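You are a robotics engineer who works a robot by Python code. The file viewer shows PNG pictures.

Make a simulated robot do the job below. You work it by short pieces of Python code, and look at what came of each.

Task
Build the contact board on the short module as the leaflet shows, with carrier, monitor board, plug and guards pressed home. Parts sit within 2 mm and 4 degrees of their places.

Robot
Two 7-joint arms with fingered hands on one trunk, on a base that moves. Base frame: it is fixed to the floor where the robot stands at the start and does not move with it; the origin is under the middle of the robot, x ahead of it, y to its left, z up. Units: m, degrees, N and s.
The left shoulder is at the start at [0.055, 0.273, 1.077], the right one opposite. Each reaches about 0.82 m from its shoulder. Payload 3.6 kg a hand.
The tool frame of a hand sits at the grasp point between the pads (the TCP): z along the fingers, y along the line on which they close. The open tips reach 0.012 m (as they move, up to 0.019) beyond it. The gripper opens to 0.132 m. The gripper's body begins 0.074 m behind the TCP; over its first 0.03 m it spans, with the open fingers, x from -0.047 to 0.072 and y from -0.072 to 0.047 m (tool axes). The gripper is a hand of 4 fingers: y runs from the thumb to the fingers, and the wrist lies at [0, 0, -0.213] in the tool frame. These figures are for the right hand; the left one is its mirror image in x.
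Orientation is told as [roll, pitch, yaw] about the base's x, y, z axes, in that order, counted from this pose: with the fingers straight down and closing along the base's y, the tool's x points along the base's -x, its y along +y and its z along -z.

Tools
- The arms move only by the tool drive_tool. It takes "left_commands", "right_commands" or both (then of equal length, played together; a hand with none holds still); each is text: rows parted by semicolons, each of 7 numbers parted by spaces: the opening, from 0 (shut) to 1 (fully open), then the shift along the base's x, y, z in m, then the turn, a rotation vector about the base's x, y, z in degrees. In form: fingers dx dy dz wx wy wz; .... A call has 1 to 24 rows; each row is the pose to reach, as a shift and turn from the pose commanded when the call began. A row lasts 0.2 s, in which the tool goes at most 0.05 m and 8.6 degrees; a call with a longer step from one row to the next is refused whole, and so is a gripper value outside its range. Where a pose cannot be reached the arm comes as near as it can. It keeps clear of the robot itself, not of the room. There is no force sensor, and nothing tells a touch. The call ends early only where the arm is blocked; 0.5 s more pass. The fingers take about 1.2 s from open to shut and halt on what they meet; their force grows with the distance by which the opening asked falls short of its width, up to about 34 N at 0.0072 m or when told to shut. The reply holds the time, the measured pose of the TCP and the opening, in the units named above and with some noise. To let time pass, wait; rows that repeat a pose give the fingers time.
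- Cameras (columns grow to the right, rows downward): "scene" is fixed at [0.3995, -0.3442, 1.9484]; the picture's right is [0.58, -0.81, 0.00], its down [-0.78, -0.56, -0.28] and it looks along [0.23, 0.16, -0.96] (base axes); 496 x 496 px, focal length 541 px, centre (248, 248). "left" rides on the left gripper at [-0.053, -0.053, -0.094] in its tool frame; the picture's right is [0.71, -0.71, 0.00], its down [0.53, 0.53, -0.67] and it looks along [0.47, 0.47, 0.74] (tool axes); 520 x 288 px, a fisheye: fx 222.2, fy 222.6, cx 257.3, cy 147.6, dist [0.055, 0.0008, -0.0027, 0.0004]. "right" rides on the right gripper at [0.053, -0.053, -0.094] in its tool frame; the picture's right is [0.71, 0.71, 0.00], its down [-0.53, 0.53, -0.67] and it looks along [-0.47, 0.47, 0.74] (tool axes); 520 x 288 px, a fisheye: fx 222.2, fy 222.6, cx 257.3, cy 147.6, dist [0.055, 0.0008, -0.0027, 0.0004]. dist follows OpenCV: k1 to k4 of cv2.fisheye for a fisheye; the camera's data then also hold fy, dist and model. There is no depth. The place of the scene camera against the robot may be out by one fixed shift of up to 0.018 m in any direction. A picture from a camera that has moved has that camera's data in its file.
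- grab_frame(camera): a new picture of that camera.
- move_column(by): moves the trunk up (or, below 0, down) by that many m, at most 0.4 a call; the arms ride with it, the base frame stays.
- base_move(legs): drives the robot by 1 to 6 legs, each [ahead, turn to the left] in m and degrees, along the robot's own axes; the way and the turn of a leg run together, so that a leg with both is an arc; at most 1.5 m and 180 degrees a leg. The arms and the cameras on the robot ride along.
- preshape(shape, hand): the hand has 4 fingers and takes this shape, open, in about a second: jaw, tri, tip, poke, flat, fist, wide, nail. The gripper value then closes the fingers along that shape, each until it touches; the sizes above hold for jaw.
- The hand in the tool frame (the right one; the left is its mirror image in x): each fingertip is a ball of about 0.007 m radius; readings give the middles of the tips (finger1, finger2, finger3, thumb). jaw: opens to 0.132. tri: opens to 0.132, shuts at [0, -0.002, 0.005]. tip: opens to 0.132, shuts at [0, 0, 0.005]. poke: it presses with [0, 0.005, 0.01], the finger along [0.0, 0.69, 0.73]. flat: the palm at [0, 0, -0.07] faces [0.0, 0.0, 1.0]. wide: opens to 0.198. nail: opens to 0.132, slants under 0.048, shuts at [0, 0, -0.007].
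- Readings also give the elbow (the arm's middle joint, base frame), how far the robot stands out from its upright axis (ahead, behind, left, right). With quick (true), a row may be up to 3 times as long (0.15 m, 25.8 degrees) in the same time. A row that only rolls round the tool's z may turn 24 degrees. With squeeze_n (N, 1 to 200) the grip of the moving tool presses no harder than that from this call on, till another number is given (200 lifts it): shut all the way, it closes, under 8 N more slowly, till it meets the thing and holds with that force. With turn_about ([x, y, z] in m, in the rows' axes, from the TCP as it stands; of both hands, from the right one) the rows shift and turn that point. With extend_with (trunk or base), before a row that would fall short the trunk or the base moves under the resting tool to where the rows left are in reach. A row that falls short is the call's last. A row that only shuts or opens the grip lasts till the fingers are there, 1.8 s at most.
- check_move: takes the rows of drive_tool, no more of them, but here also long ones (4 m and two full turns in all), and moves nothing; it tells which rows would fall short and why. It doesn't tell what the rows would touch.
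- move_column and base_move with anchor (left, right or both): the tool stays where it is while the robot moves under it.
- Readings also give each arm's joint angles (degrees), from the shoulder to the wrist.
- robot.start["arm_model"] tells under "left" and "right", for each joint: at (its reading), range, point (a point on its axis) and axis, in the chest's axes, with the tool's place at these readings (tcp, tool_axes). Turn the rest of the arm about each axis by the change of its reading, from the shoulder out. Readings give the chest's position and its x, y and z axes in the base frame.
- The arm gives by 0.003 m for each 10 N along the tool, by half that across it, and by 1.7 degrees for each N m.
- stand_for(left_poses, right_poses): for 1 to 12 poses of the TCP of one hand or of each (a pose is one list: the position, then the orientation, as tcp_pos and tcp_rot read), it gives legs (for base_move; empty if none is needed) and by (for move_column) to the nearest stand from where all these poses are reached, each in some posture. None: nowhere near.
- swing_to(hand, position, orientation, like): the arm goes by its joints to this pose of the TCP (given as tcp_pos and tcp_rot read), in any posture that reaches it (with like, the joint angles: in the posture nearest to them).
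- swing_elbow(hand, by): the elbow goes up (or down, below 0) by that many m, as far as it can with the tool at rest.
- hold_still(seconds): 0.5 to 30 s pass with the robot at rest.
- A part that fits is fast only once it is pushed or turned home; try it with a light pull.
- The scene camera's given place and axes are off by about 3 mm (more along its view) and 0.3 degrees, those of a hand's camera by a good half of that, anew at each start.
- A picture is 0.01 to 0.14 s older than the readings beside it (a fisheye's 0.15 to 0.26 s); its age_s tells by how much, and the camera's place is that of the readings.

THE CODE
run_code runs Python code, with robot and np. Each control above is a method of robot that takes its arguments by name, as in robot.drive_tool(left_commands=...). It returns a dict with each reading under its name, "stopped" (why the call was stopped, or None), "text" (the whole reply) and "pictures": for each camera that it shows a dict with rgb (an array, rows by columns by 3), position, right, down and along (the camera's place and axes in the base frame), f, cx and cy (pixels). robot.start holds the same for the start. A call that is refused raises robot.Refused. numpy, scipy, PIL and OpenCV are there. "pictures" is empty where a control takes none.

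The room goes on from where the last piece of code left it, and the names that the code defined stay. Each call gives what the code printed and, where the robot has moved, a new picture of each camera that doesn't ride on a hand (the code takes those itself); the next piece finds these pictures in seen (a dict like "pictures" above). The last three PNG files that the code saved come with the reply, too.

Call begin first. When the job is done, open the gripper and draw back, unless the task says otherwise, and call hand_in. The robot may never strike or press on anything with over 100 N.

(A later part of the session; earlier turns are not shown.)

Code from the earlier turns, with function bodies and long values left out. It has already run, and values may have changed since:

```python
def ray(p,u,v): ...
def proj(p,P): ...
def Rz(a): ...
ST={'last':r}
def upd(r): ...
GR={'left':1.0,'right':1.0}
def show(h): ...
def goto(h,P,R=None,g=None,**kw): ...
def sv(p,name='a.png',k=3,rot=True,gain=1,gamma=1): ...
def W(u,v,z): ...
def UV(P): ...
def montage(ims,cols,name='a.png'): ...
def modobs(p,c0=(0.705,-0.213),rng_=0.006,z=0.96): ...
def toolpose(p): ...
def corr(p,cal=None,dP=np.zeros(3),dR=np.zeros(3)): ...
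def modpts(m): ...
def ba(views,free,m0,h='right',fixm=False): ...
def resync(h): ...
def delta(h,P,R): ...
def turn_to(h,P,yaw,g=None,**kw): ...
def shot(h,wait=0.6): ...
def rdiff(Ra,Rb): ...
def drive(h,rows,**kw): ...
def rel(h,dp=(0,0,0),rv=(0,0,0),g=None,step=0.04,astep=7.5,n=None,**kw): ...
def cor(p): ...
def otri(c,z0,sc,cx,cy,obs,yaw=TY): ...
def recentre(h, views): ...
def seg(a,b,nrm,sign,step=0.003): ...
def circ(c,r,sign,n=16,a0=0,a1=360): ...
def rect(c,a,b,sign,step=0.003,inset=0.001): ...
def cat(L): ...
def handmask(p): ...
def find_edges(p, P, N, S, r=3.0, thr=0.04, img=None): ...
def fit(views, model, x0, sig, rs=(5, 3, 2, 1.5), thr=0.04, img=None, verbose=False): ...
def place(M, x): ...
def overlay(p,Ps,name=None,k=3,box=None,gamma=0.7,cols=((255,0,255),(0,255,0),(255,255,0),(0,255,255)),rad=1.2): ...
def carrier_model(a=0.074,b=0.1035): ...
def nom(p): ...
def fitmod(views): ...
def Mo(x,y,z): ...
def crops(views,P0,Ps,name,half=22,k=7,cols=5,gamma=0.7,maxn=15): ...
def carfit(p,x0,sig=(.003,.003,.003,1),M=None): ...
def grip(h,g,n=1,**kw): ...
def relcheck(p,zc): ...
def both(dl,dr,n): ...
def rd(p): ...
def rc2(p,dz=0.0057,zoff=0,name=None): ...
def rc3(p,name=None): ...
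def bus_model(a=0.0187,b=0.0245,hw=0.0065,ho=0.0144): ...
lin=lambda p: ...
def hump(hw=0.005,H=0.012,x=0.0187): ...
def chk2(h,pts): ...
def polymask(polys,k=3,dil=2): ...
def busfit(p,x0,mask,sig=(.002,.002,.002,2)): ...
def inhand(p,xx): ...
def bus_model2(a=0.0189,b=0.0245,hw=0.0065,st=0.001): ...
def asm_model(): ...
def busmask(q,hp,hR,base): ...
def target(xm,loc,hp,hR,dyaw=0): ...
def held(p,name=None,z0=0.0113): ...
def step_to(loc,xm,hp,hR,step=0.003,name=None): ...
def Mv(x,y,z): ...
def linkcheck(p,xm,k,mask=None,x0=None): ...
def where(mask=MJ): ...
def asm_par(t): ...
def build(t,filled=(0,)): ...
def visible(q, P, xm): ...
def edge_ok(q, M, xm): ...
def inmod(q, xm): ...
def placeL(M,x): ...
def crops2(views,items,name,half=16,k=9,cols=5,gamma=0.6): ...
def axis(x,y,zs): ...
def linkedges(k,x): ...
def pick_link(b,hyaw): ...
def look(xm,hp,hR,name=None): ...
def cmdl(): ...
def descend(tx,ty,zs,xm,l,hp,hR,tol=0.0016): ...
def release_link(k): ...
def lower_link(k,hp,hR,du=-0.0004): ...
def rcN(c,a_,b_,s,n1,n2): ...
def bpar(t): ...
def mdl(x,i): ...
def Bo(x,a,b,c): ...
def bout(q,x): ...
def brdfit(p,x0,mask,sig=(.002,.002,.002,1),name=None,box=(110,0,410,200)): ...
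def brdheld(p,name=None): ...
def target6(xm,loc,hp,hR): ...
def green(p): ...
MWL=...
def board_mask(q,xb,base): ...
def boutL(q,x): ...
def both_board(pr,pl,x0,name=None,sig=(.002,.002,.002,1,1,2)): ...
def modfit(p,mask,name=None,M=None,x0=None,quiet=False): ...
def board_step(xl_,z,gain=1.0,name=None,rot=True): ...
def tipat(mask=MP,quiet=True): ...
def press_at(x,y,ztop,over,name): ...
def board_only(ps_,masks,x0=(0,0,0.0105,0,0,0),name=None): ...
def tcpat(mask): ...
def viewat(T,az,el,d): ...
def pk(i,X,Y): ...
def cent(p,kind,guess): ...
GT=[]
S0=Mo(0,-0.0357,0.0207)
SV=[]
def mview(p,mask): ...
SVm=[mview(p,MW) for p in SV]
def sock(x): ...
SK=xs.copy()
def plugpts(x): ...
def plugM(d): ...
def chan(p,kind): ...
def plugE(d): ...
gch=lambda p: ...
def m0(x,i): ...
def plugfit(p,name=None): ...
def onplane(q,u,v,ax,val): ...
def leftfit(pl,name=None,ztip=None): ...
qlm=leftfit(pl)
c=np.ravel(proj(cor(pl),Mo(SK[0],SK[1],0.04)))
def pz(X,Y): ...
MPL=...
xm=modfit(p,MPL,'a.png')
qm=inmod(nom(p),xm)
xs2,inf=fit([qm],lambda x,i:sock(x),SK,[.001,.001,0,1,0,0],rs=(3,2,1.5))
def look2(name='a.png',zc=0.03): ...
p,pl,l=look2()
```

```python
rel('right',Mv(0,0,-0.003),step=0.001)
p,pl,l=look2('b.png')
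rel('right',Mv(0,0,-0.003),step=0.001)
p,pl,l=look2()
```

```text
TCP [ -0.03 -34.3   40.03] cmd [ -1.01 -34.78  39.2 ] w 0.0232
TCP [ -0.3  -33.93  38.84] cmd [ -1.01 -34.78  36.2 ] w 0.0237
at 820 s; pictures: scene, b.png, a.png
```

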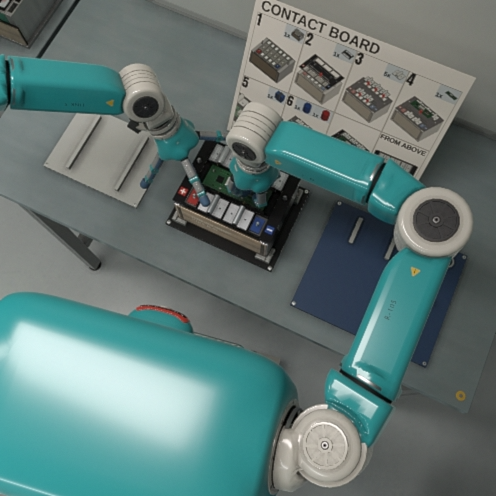

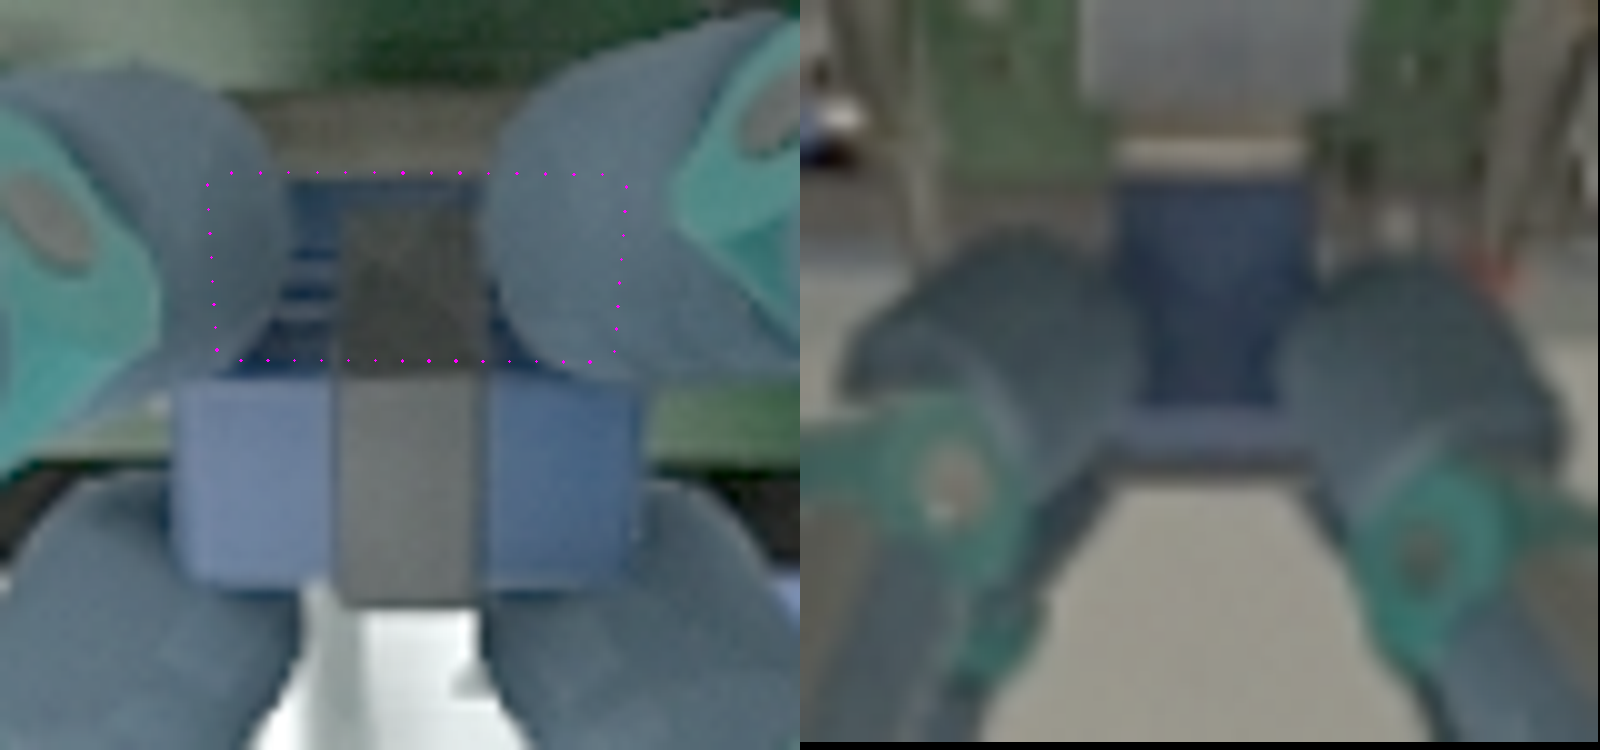

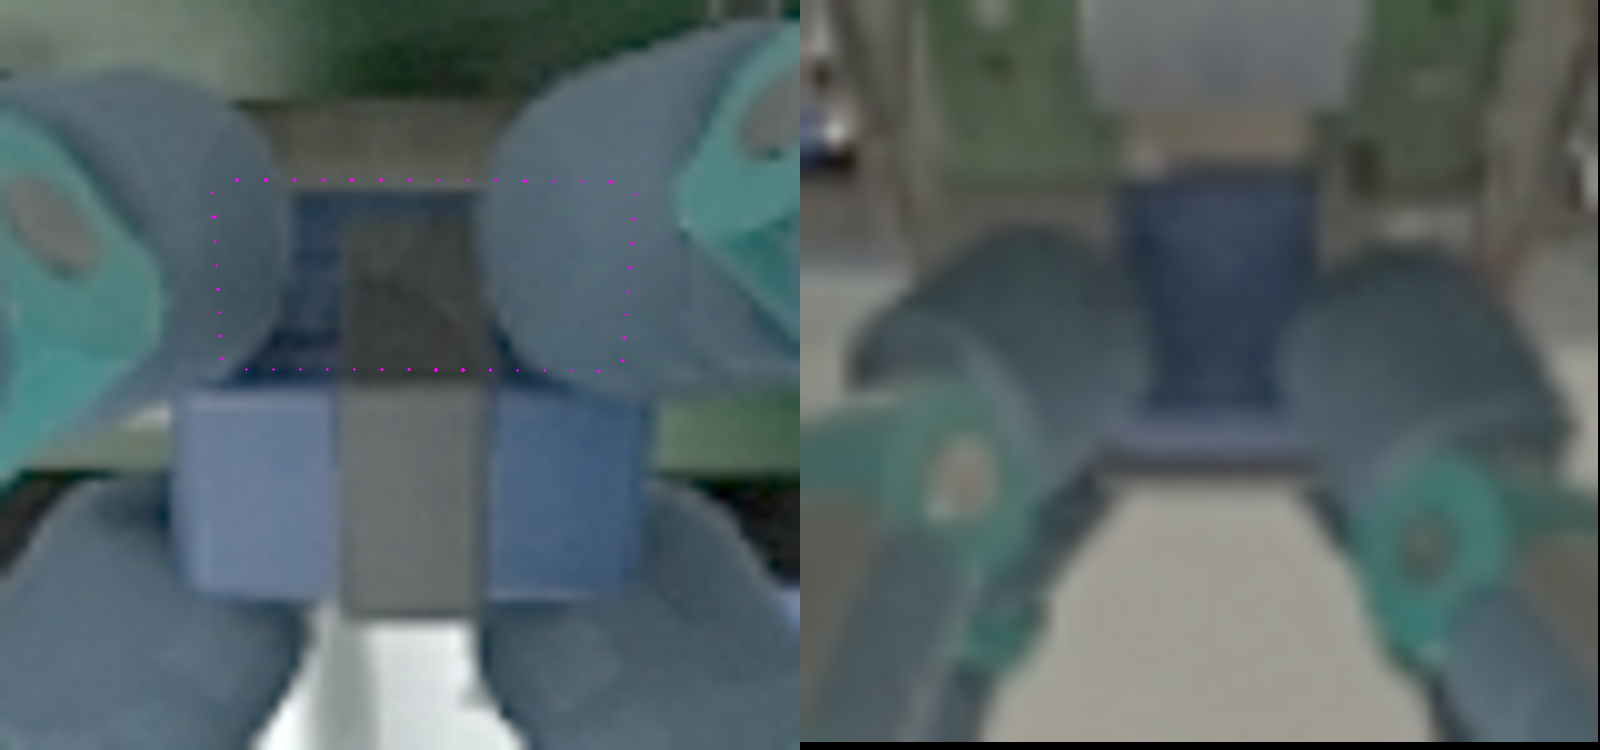

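```python
rel('right',Mv(0,-0.0003,0.002),step=0.001)
grip('right',0.205,2); GR['right']=0.205; upd(robot.hold_still(seconds=0.8))
grip('right',0.26,2); GR['right']=0.26; upd(robot.hold_still(seconds=0.6))
p,pl,l=look2('b.png')
rel('right',Mv(0,0,0.016),step=0.003); rel('right',Mv(0,0,0.035),step=0.01)
pl0=shot('left'); c=np.ravel(proj(qlm,np.array([SK[0],SK[1],0.03])))
overlay(pl0,[],'a.png',14,(c[0]-28,c[1]-22,c[0]+29,c[1]+31),gamma=0.6)
```

```text
TCP [  0.05 -34.79  38.11] cmd [ -1.01 -35.08  38.2 ] w 0.0345
at 828 s; pictures: scene, b.png, a.png
```

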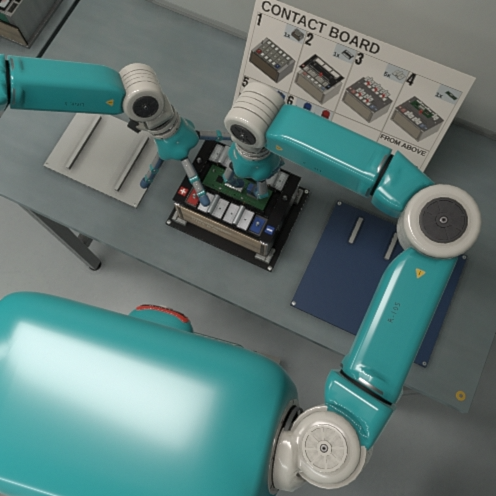

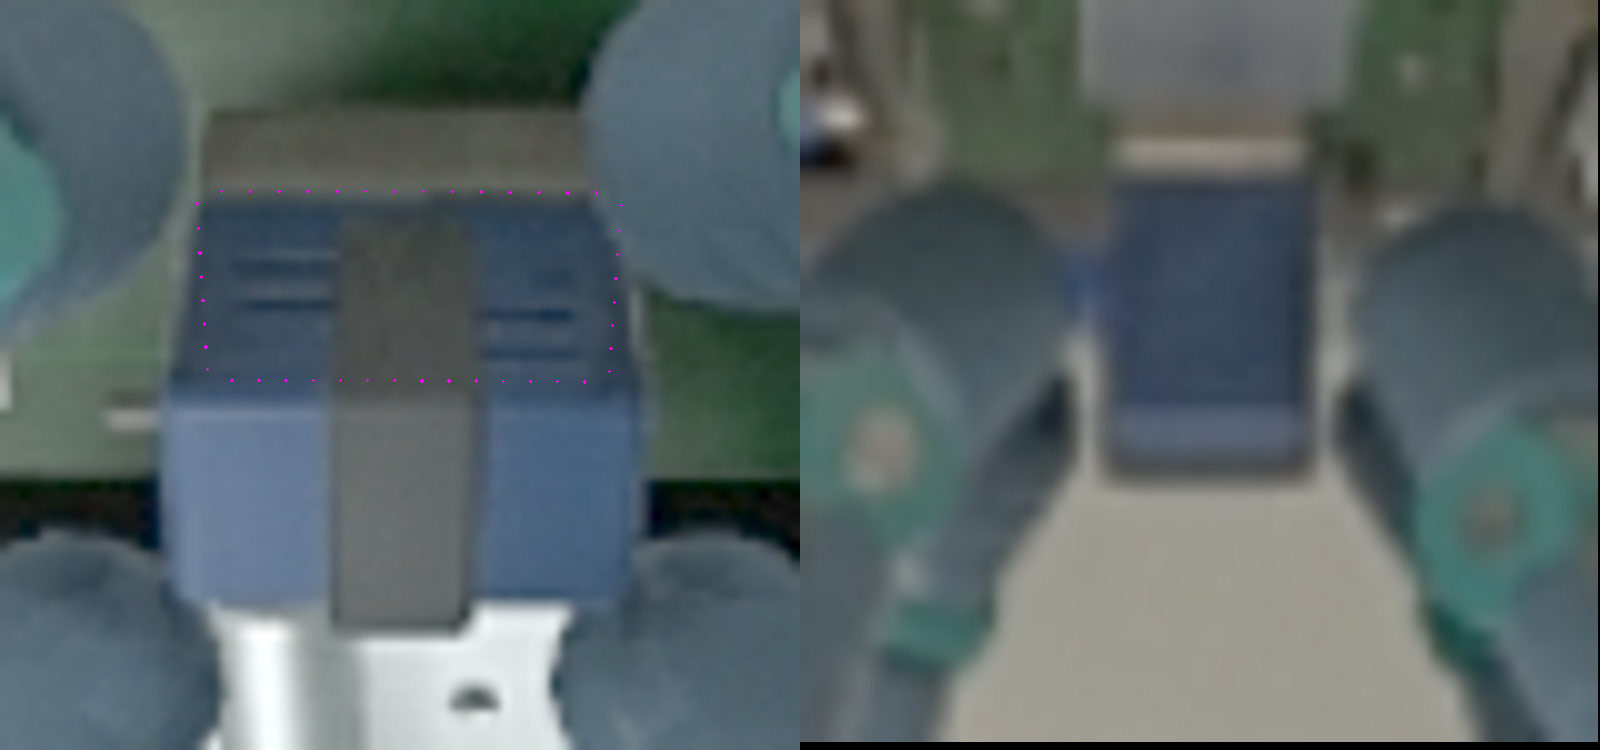

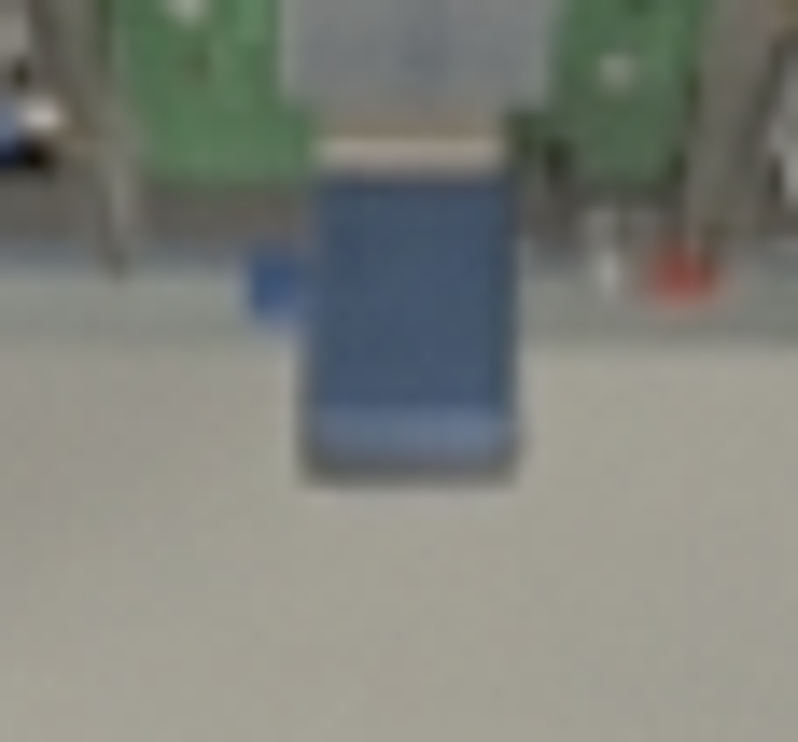

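```python
goto('right',Mo(SK[0],SK[1]-0.03,0.14),step=0.02)
upd(robot.preshape(shape='poke',hand='right')); GR['right']=1.0
turn_to('right',Mo(SK[0],SK[1]-0.03,0.14),279.66)
def lcrop(pl,T,k=12):
    c=np.ravel(proj(qlm,np.array(T))); return overlay(pl,[],None,k,(c[0]-18,c[1]-20,c[0]+18,c[1]+30),gamma=0.6)
ztop=0.041
goto('right',Mo(SK[0],SK[1],ztop+0.035),[0,0,279.66],step=0.02)
goto('right',Mo(SK[0],SK[1],ztop+0.018),step=0.006)
p0,xm,l=tipat(quiet=False); pl=shot('left',0)
montage([overlay(p0,[],None,5,(190,50,340,170)),lcrop(pl,[SK[0],SK[1],0.03])],2)
```

```text
module off [-0.12 -0.93  0.39  0.  ] 106 96 [0.06 0.05 0.07 0.03]
   tip ball at [ -0.2 -35.1  53.3] TCP cmd [ -0.4 -36.   59. ] read [ -0.8 -35.2  59.1] tip in tool [0.     0.0001 0.0053]
at 837 s; pictures: scene, a.png
```

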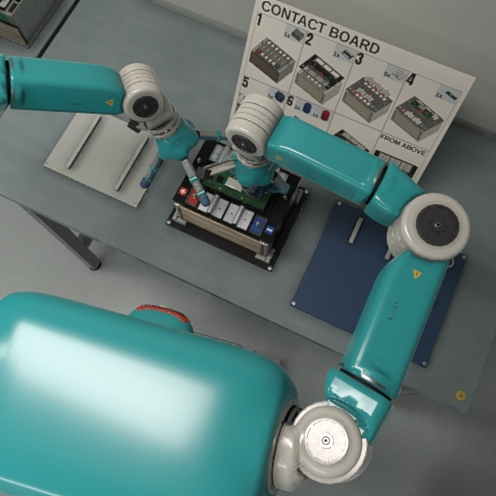

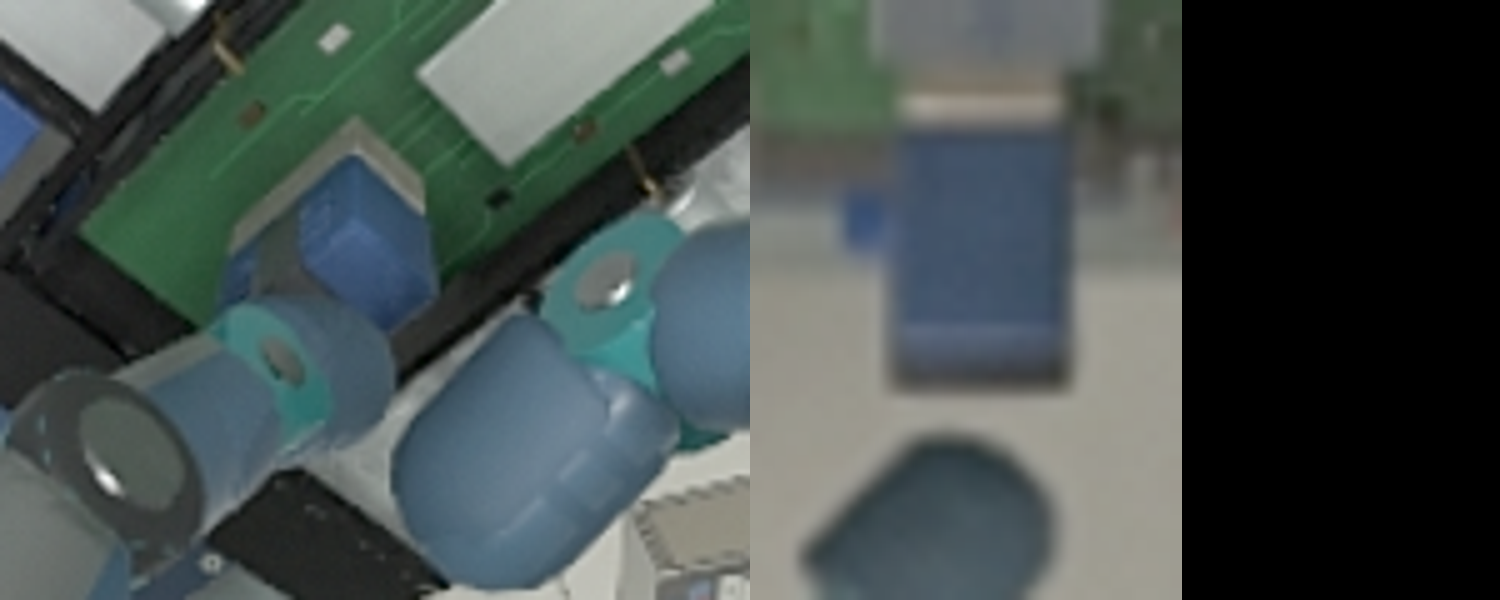

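```python
rel('right',Mv(0.002,-0.0008,-0.003),step=0.002)
ims=[lcrop(shot('left'),[SK[0],SK[1],0.03],10)]; ims2=[]
z0=ztop+0.0116
for o in (0.001,0.004,0.0075,0.011):
    rel('right',Mv(0,0,z0-o-cmdl()[2]),step=0.0015); p2,xm,l=tipat(); pl=shot('left',0)
    ims.append(lcrop(pl,[SK[0],SK[1],0.03],10)); ims2.append(overlay(p2,[],None,5,(205,55,305,145)))
rel('right',Mv(0,0,z0+0.003-cmdl()[2]),step=0.002); p3,xm,l=tipat(); pl=shot('left',0)
ims.append(lcrop(pl,[SK[0],SK[1],0.03],10)); ims2.append(overlay(p3,[],None,5,(205,55,305,145)))
montage(ims,3,'a.png'); montage(ims2,3,'b.png')
```

```text
tip ball at [  1.4 -36.4  46.5] TCP cmd [  1.6 -36.8  51.6] read [  1.5 -35.8  52.7] tip in tool [0.     0.0001 0.0053]
   tip ball at [  0.9 -36.9  46.5] TCP cmd [  1.6 -36.8  48.6] read [  0.6 -36.9  51.2] tip in tool [-0.0005  0.0008  0.0044]
   tip ball at [  1.  -36.7  47.2] TCP cmd [  1.6 -36.8  45.1] read [  0.2 -36.9  51.1] tip in tool [-0.0004  0.0013  0.0036]
module off [ 1.91 -6.73 -9.56 -0.27] 56 41 [0.09 0.4  0.18 0.06]
   tip ball at [  1.1 -30.5  47.6] TCP cmd [  1.6 -36.8  41.6] read [ -0.5 -36.5  51.1] tip in tool [-0.0004  0.0013  0.0036]
   tip ball at [ -5.1 -36.   46.4] TCP cmd [  1.6 -36.8  55.6] read [  0.5 -37.4  56.1] tip in tool [ 0.0005 -0.0063  0.0094]
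at 847 s; pictures: scene, a.png, b.png
```

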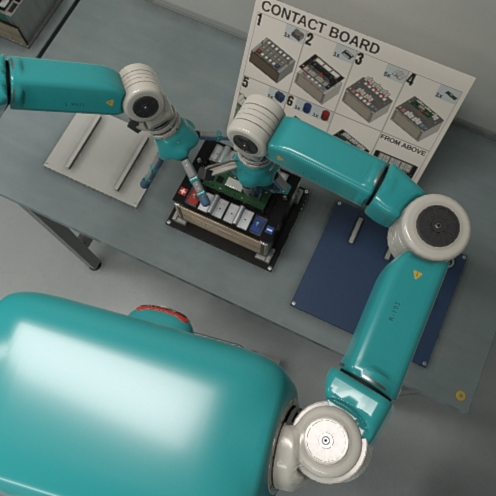

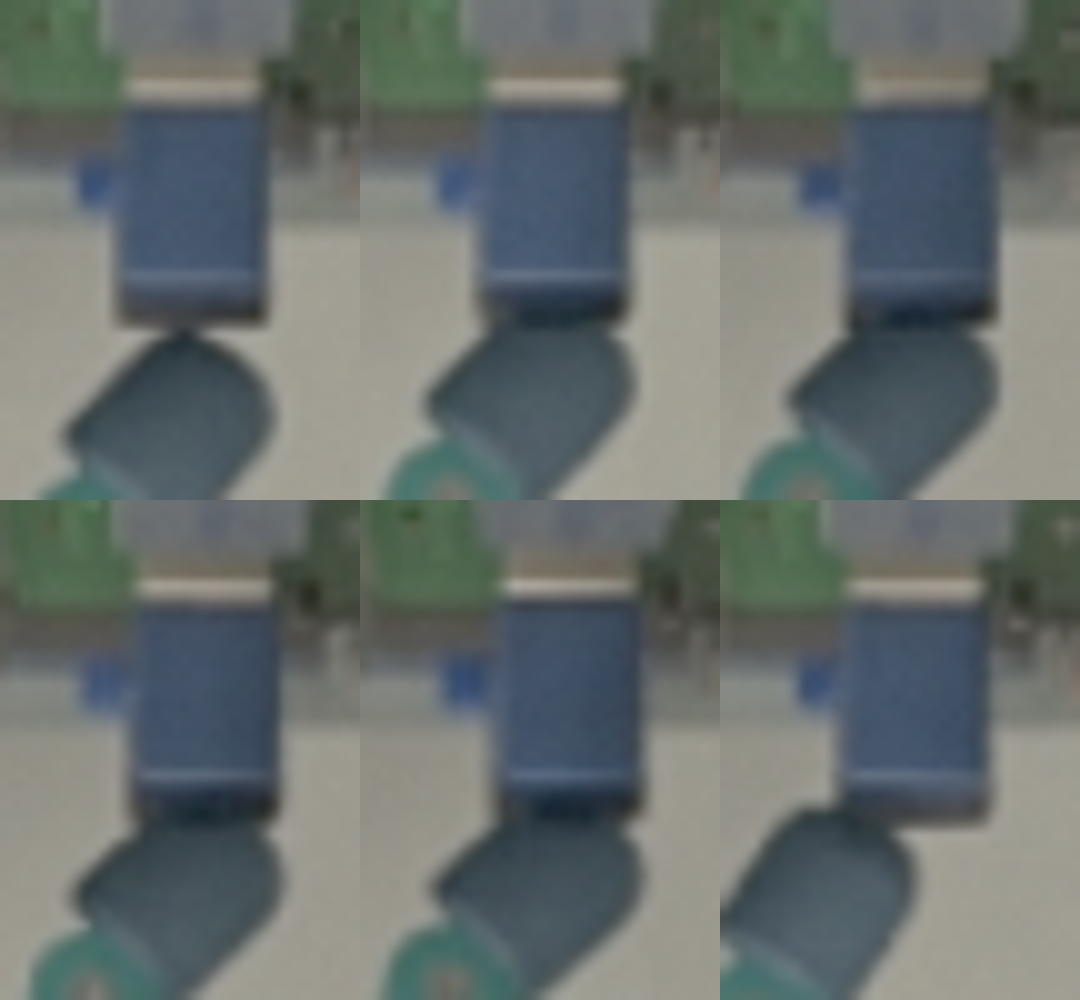

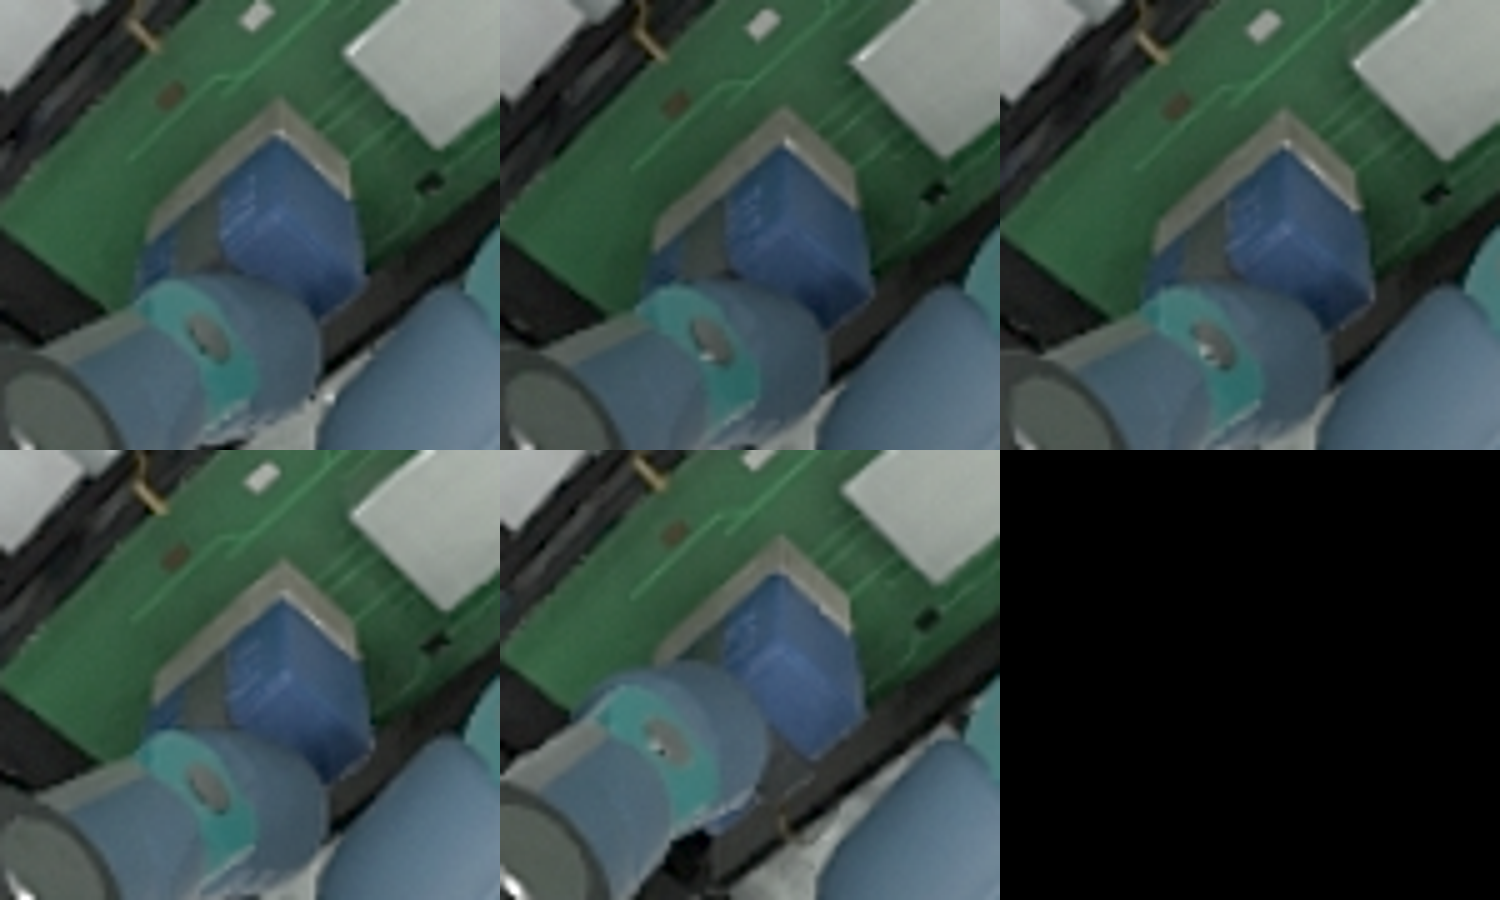

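```python
rel('right',Mv(0,0,0.012),step=0.003); goto('right',Mo(SK[0],SK[1]-0.03,0.14),step=0.02)
def sp(i,X,Y):
    c=np.ravel(proj(cor(SV[i]),S0)); return int(c[0]-40)+(X%720+.5)/9-.5,int(c[1]-40)+(Y%720+.5)/9-.5
ims=[]
for q in SVm:
    c=np.ravel(proj(q,np.array(SK[:3])))
    L=[placeL(rcN((0,0,dz),0.0035,0.009,1,6,10),SK[:4])[0] for dz in (-0.0015,-0.007,-0.0106)]
    a=overlay(q,L,None,12,(c[0]-30,c[1]-25,c[0]+30,c[1]+25),gamma=0.75,rad=2); ims.append(a)
montage(ims,2,'a.png')
turn_to('right',Mo(SK[0],SK[1]-0.03,0.14),144.4)
upd(robot.preshape(shape='jaw',hand='right')); GR['right']=1.0
grip('right',0.26,2); GR['right']=0.26
goto('right',Mo(-0.0010,-0.0352,0.07),step=0.02); show('right')
```

```text
right t 857.8 pos [0.7374, -0.1186, 1.0339] rot [0.2, -0.3, 144.4] w 0.0338 q [98.4, 37.4, -79.7, 94.2, -77.7, 85.4, 41.6]
at 858 s; pictures: scene, a.png
```

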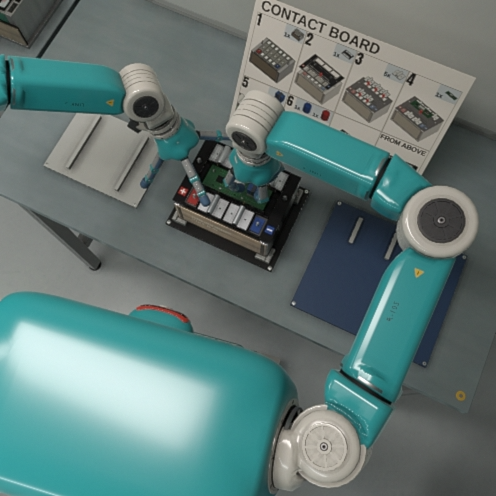

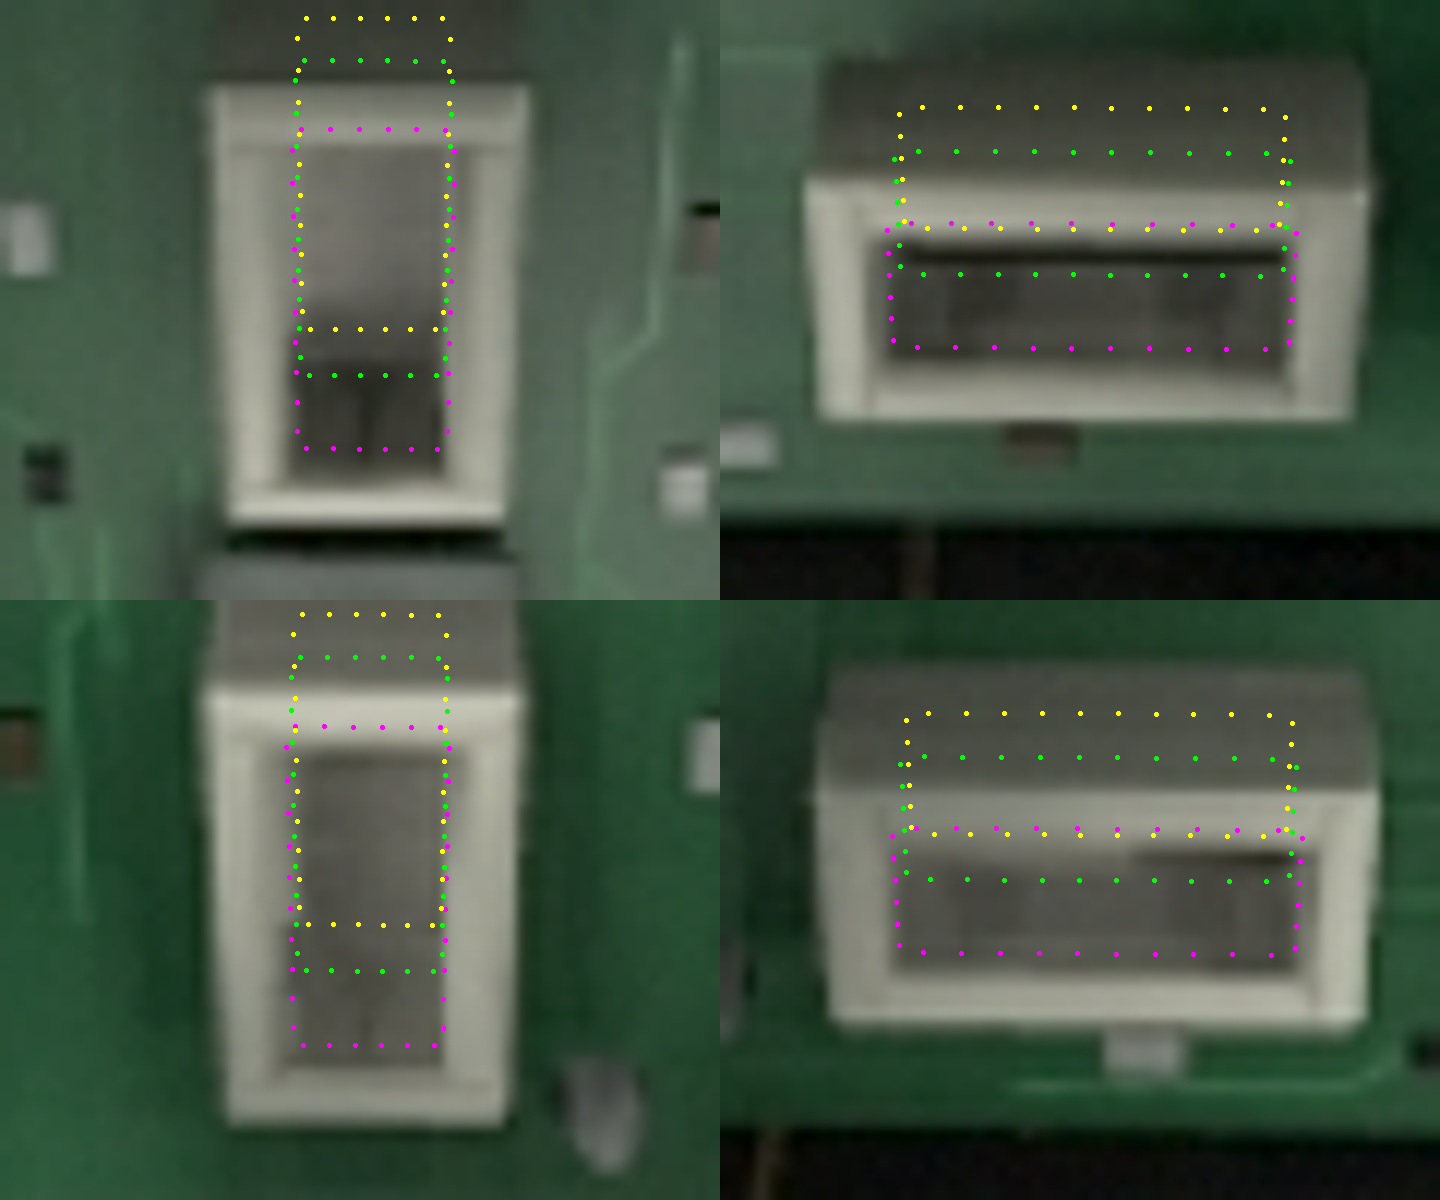

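```python
goto('right',Mo(-0.0010,-0.0352,0.055),step=0.005)
p,pl,l=look2('c.png')
rel('right',Mv(0.0-l[0],-0.0353-l[1],0),step=0.002)
rel('right',Mv(0,0,0.039-l[2]),step=0.003)
p,pl,l=look2('c.png'); ims=[lcrop(pl,[SK[0],SK[1],0.03],12)]
grip('right',0.0,1,squeeze_n=8); GR['right']=0.0
p,pl,l=look2('c.png'); ims.append(lcrop(pl,[SK[0],SK[1],0.03],12))
for k in range(2):
    rel('right',Mv(0,0,0.0012),step=0.0006)
    p,pl,l=look2('b.png'); ims.append(lcrop(pl,[SK[0],SK[1],0.03],12))
montage(ims,4,'a.png')
```

```text
TCP [ -0.89 -34.99  55.04] cmd [ -1.  -35.2  55. ] w 0.0338
TCP [  0.31 -35.44  39.  ] cmd [ -0.11 -35.51  38.96] w 0.0338
TCP [  1.26 -35.42  38.64] cmd [ -0.11 -35.51  38.96] w 0.0208
TCP [  0.4  -35.22  38.85] cmd [ -0.11 -35.51  40.16] w 0.0205
TCP [  0.53 -35.17  39.22] cmd [ -0.11 -35.51  41.36] w 0.0204
at 866 s; pictures: scene, c.png, b.png, a.png
```

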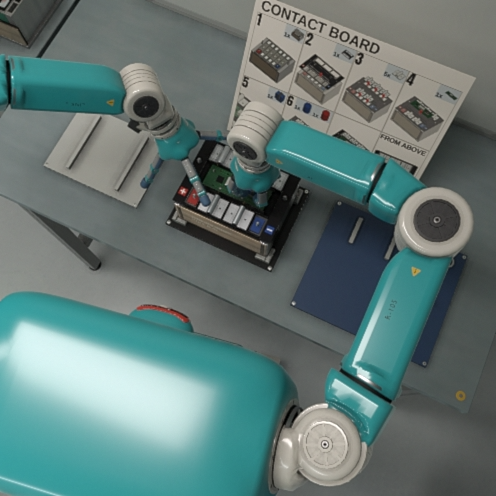

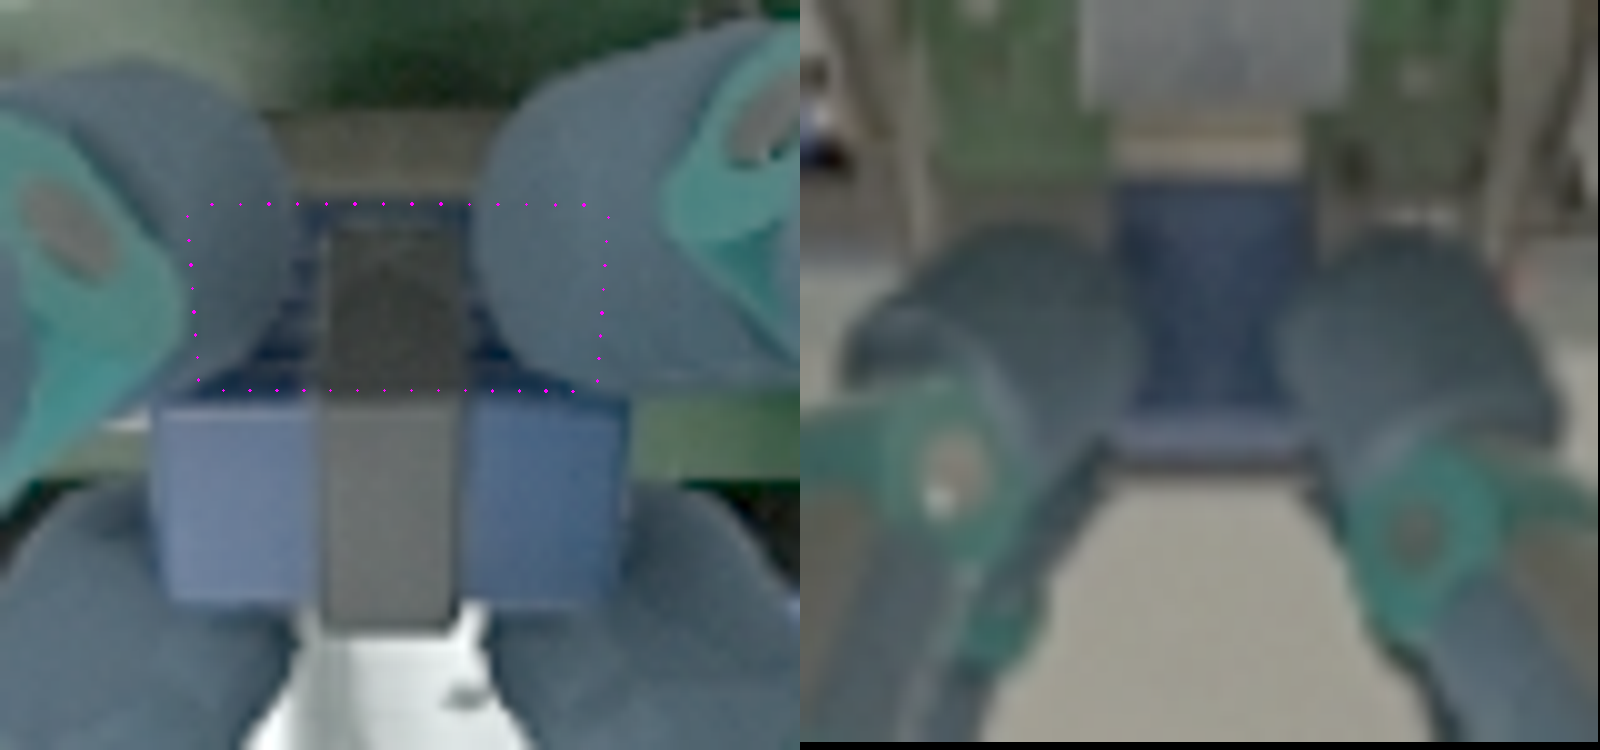

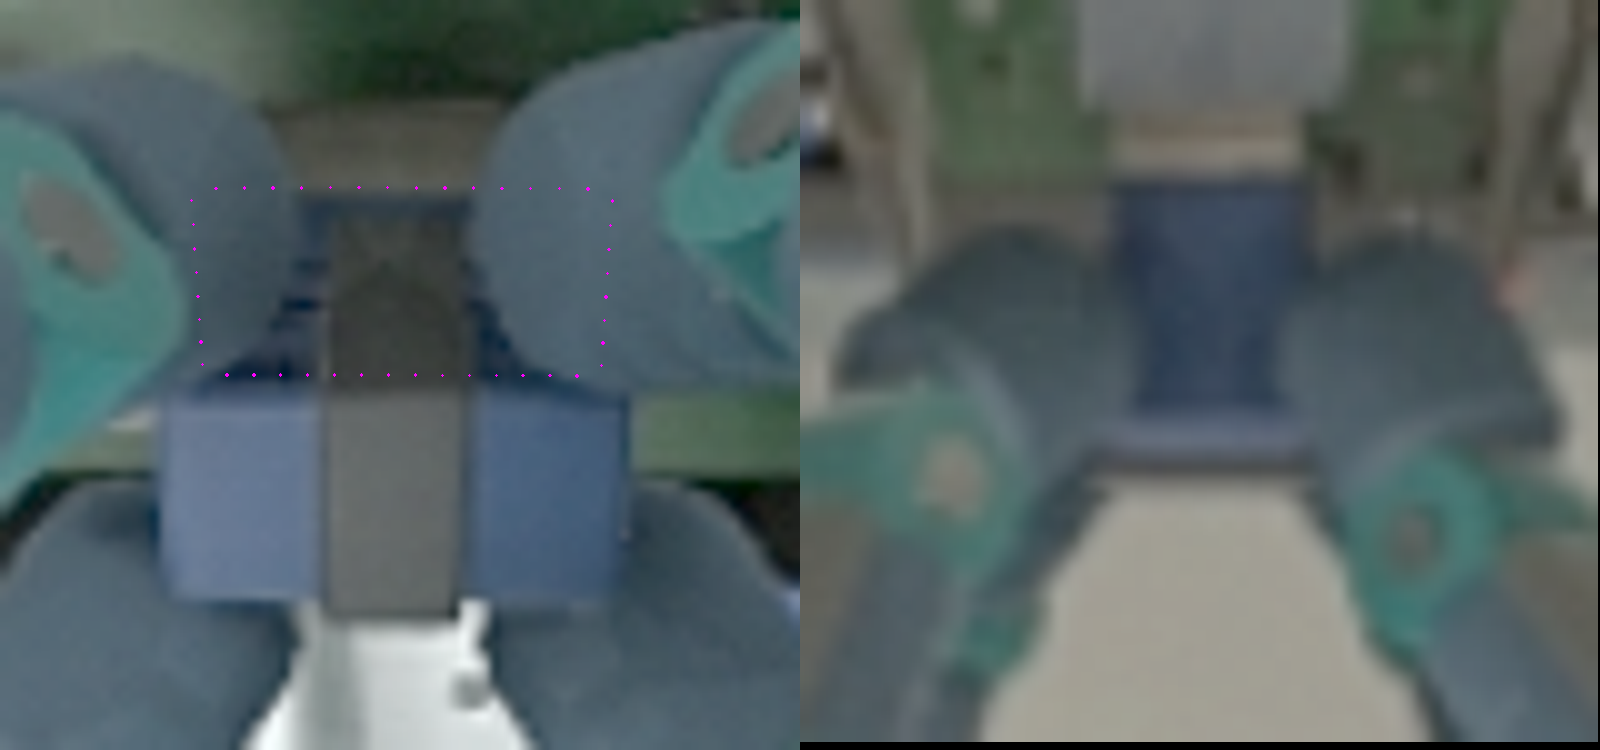

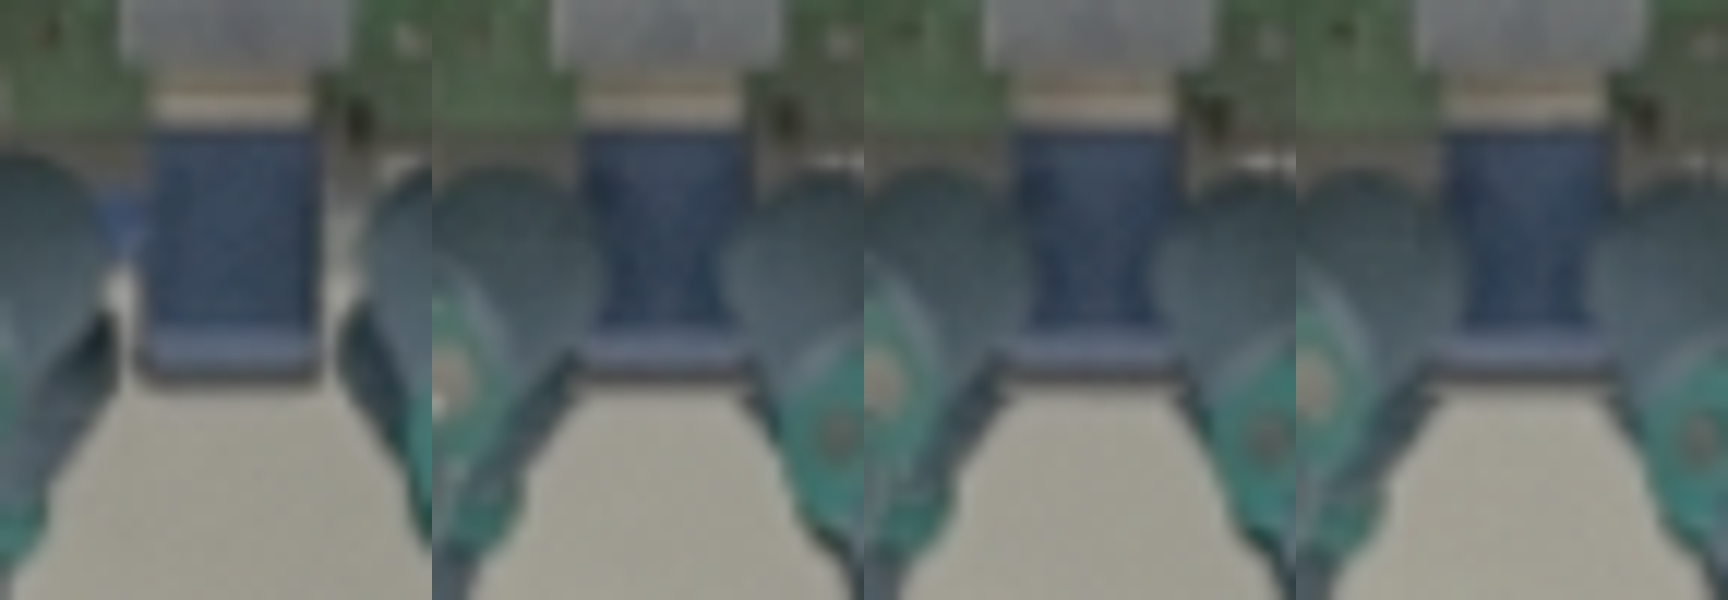

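```python
rel('right',Mv(0,0,-0.0024),step=0.0012)
grip('right',0.19,2); GR['right']=0.19; upd(robot.hold_still(seconds=0.8))
grip('right',0.26,2); GR['right']=0.26; upd(robot.hold_still(seconds=0.6))
rel('right',Mv(0,0,0.016),step=0.003); rel('right',Mv(0,0,0.04),step=0.012)
pl1=shot('left')
GB=UV(GT[1]); GRd=UV(GT[0])
goto('right',W(GB[0],GB[1],1.05),[0,0,145.3],step=0.035)
goto('right',W(GB[0],GB[1],0.93),g=0.22,step=0.025)
goto('right',W(GB[0],GB[1],0.910),step=0.006)
p=shot('right'); q=nom(p); show('right'); pq0=p
def gpts(x,r=0.0093,h=0.0225,rt=0.0073):
    return place(cat([circ((0,0,0),rt,1,24),circ((0,0,-0.002),r,1,24),circ((0,0,-h),r,1,24)]),x)
c=np.ravel(proj(q,W(*GB)))
a=overlay(q,[gpts([*GB,0])[0]],None,9,(c[0]-45,c[1]-50,c[0]+45,c[1]+35),gamma=0.55)
montage([a,lcrop(pl1,[SK[0],SK[1],0.03],14)],2)
```

```text
right t 880.0 pos [0.7836, -0.508, 0.9106] rot [0.1, -0.1, 145.4] w 0.0291 q [71.0, 96.8, -89.9, 118.2, -88.3, 63.9, 0.0]
at 880 s; pictures: scene, a.png
```

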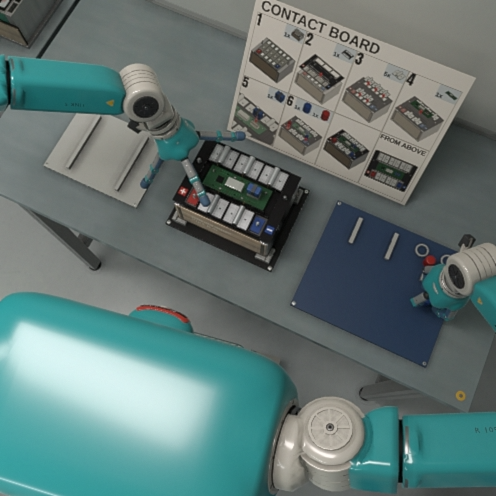

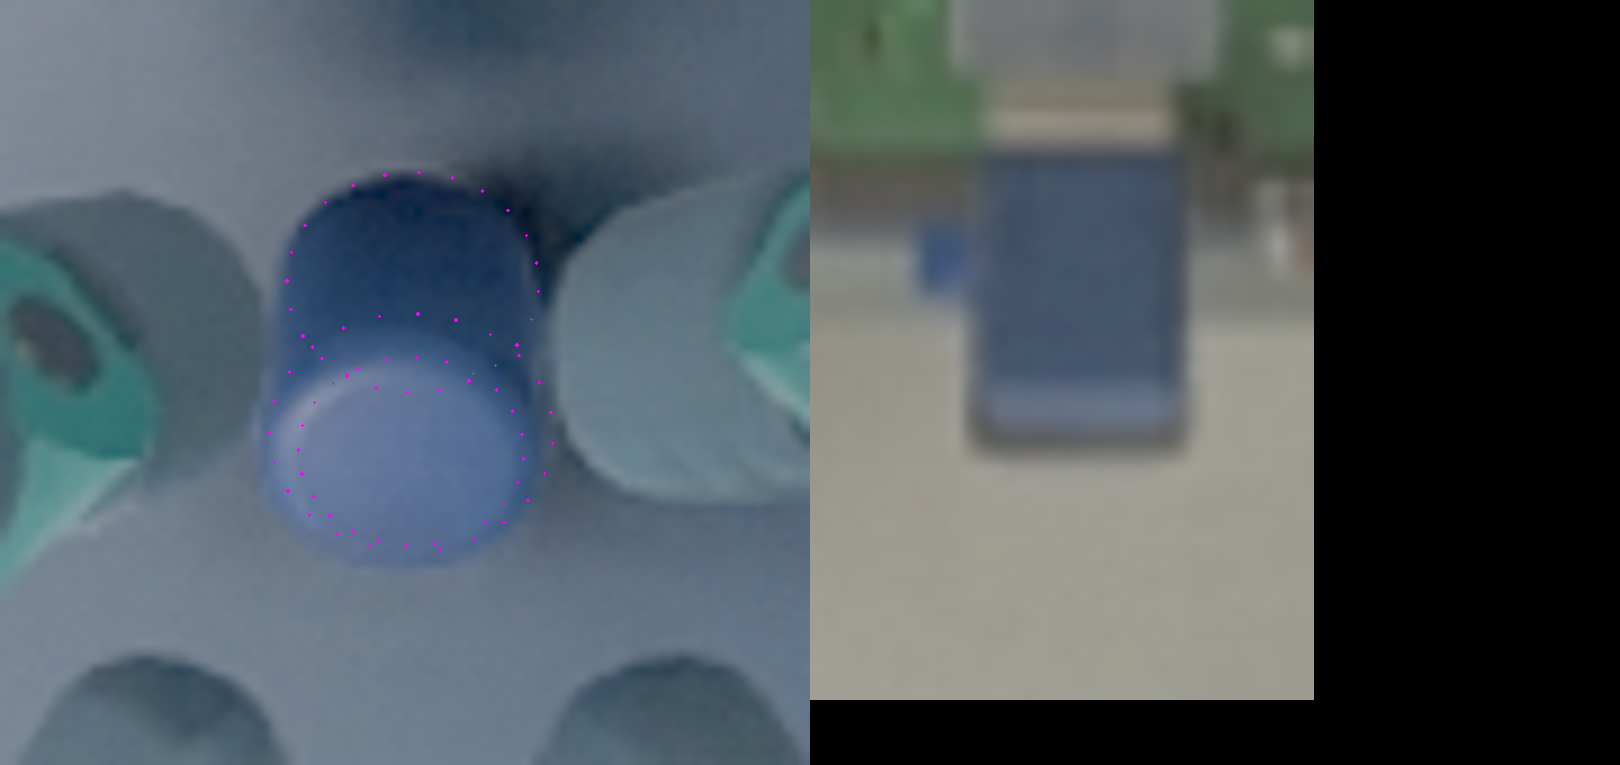

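```python
GB=GB+[-0.0003,0.0005,0.001]
goto('right',W(GB[0],GB[1],0.8935),step=0.003)
def gcrop(p,k=7,pts=None):
    q=nom(p); P=UV(q['P']); pts=[gpts([P[0],P[1],P[2]+0.0014,0],h=0.0238)[0]] if pts is None else pts
    return overlay(q,pts,None,k,(217,80,297,165),gamma=0.55)
pq1=shot('right'); a=gcrop(pq1)
grip('right',0.0,1,squeeze_n=8); GR['right']=0.0
pq2=shot('right',0.8); b=gcrop(pq2); show('right'); print(np.round(pq2['tips']*1000,1))
rel('right',[0,0,0.008],step=0.0015); rel('right',[0,0,0.03],step=0.005)
pq3=shot('right'); c_=gcrop(pq3); show('right')
montage([a,b,c_],3); sv(pq3,'b.png',2,gamma=0.7)
```

```text
right t 884.1 pos [0.7832, -0.5057, 0.8918] rot [0.1, -0.1, 145.4] w 0.0135 q [69.2, 95.2, -90.5, 117.5, -90.2, 61.9, 0.9]
[[ 13.1  -0.2   4.6]
 [ -0.2  13.9   5.3]
 [-13.7   0.7   5.2]
 [ -0.9 -13.3   4.9]]
right t 887.8 pos [0.784, -0.5066, 0.9313] rot [0.1, -0.1, 145.4] w 0.0135 q [72.3, 98.2, -87.5, 119.0, -86.1, 67.0, -0.6]
at 888 s; pictures: scene, a.png, b.png
```

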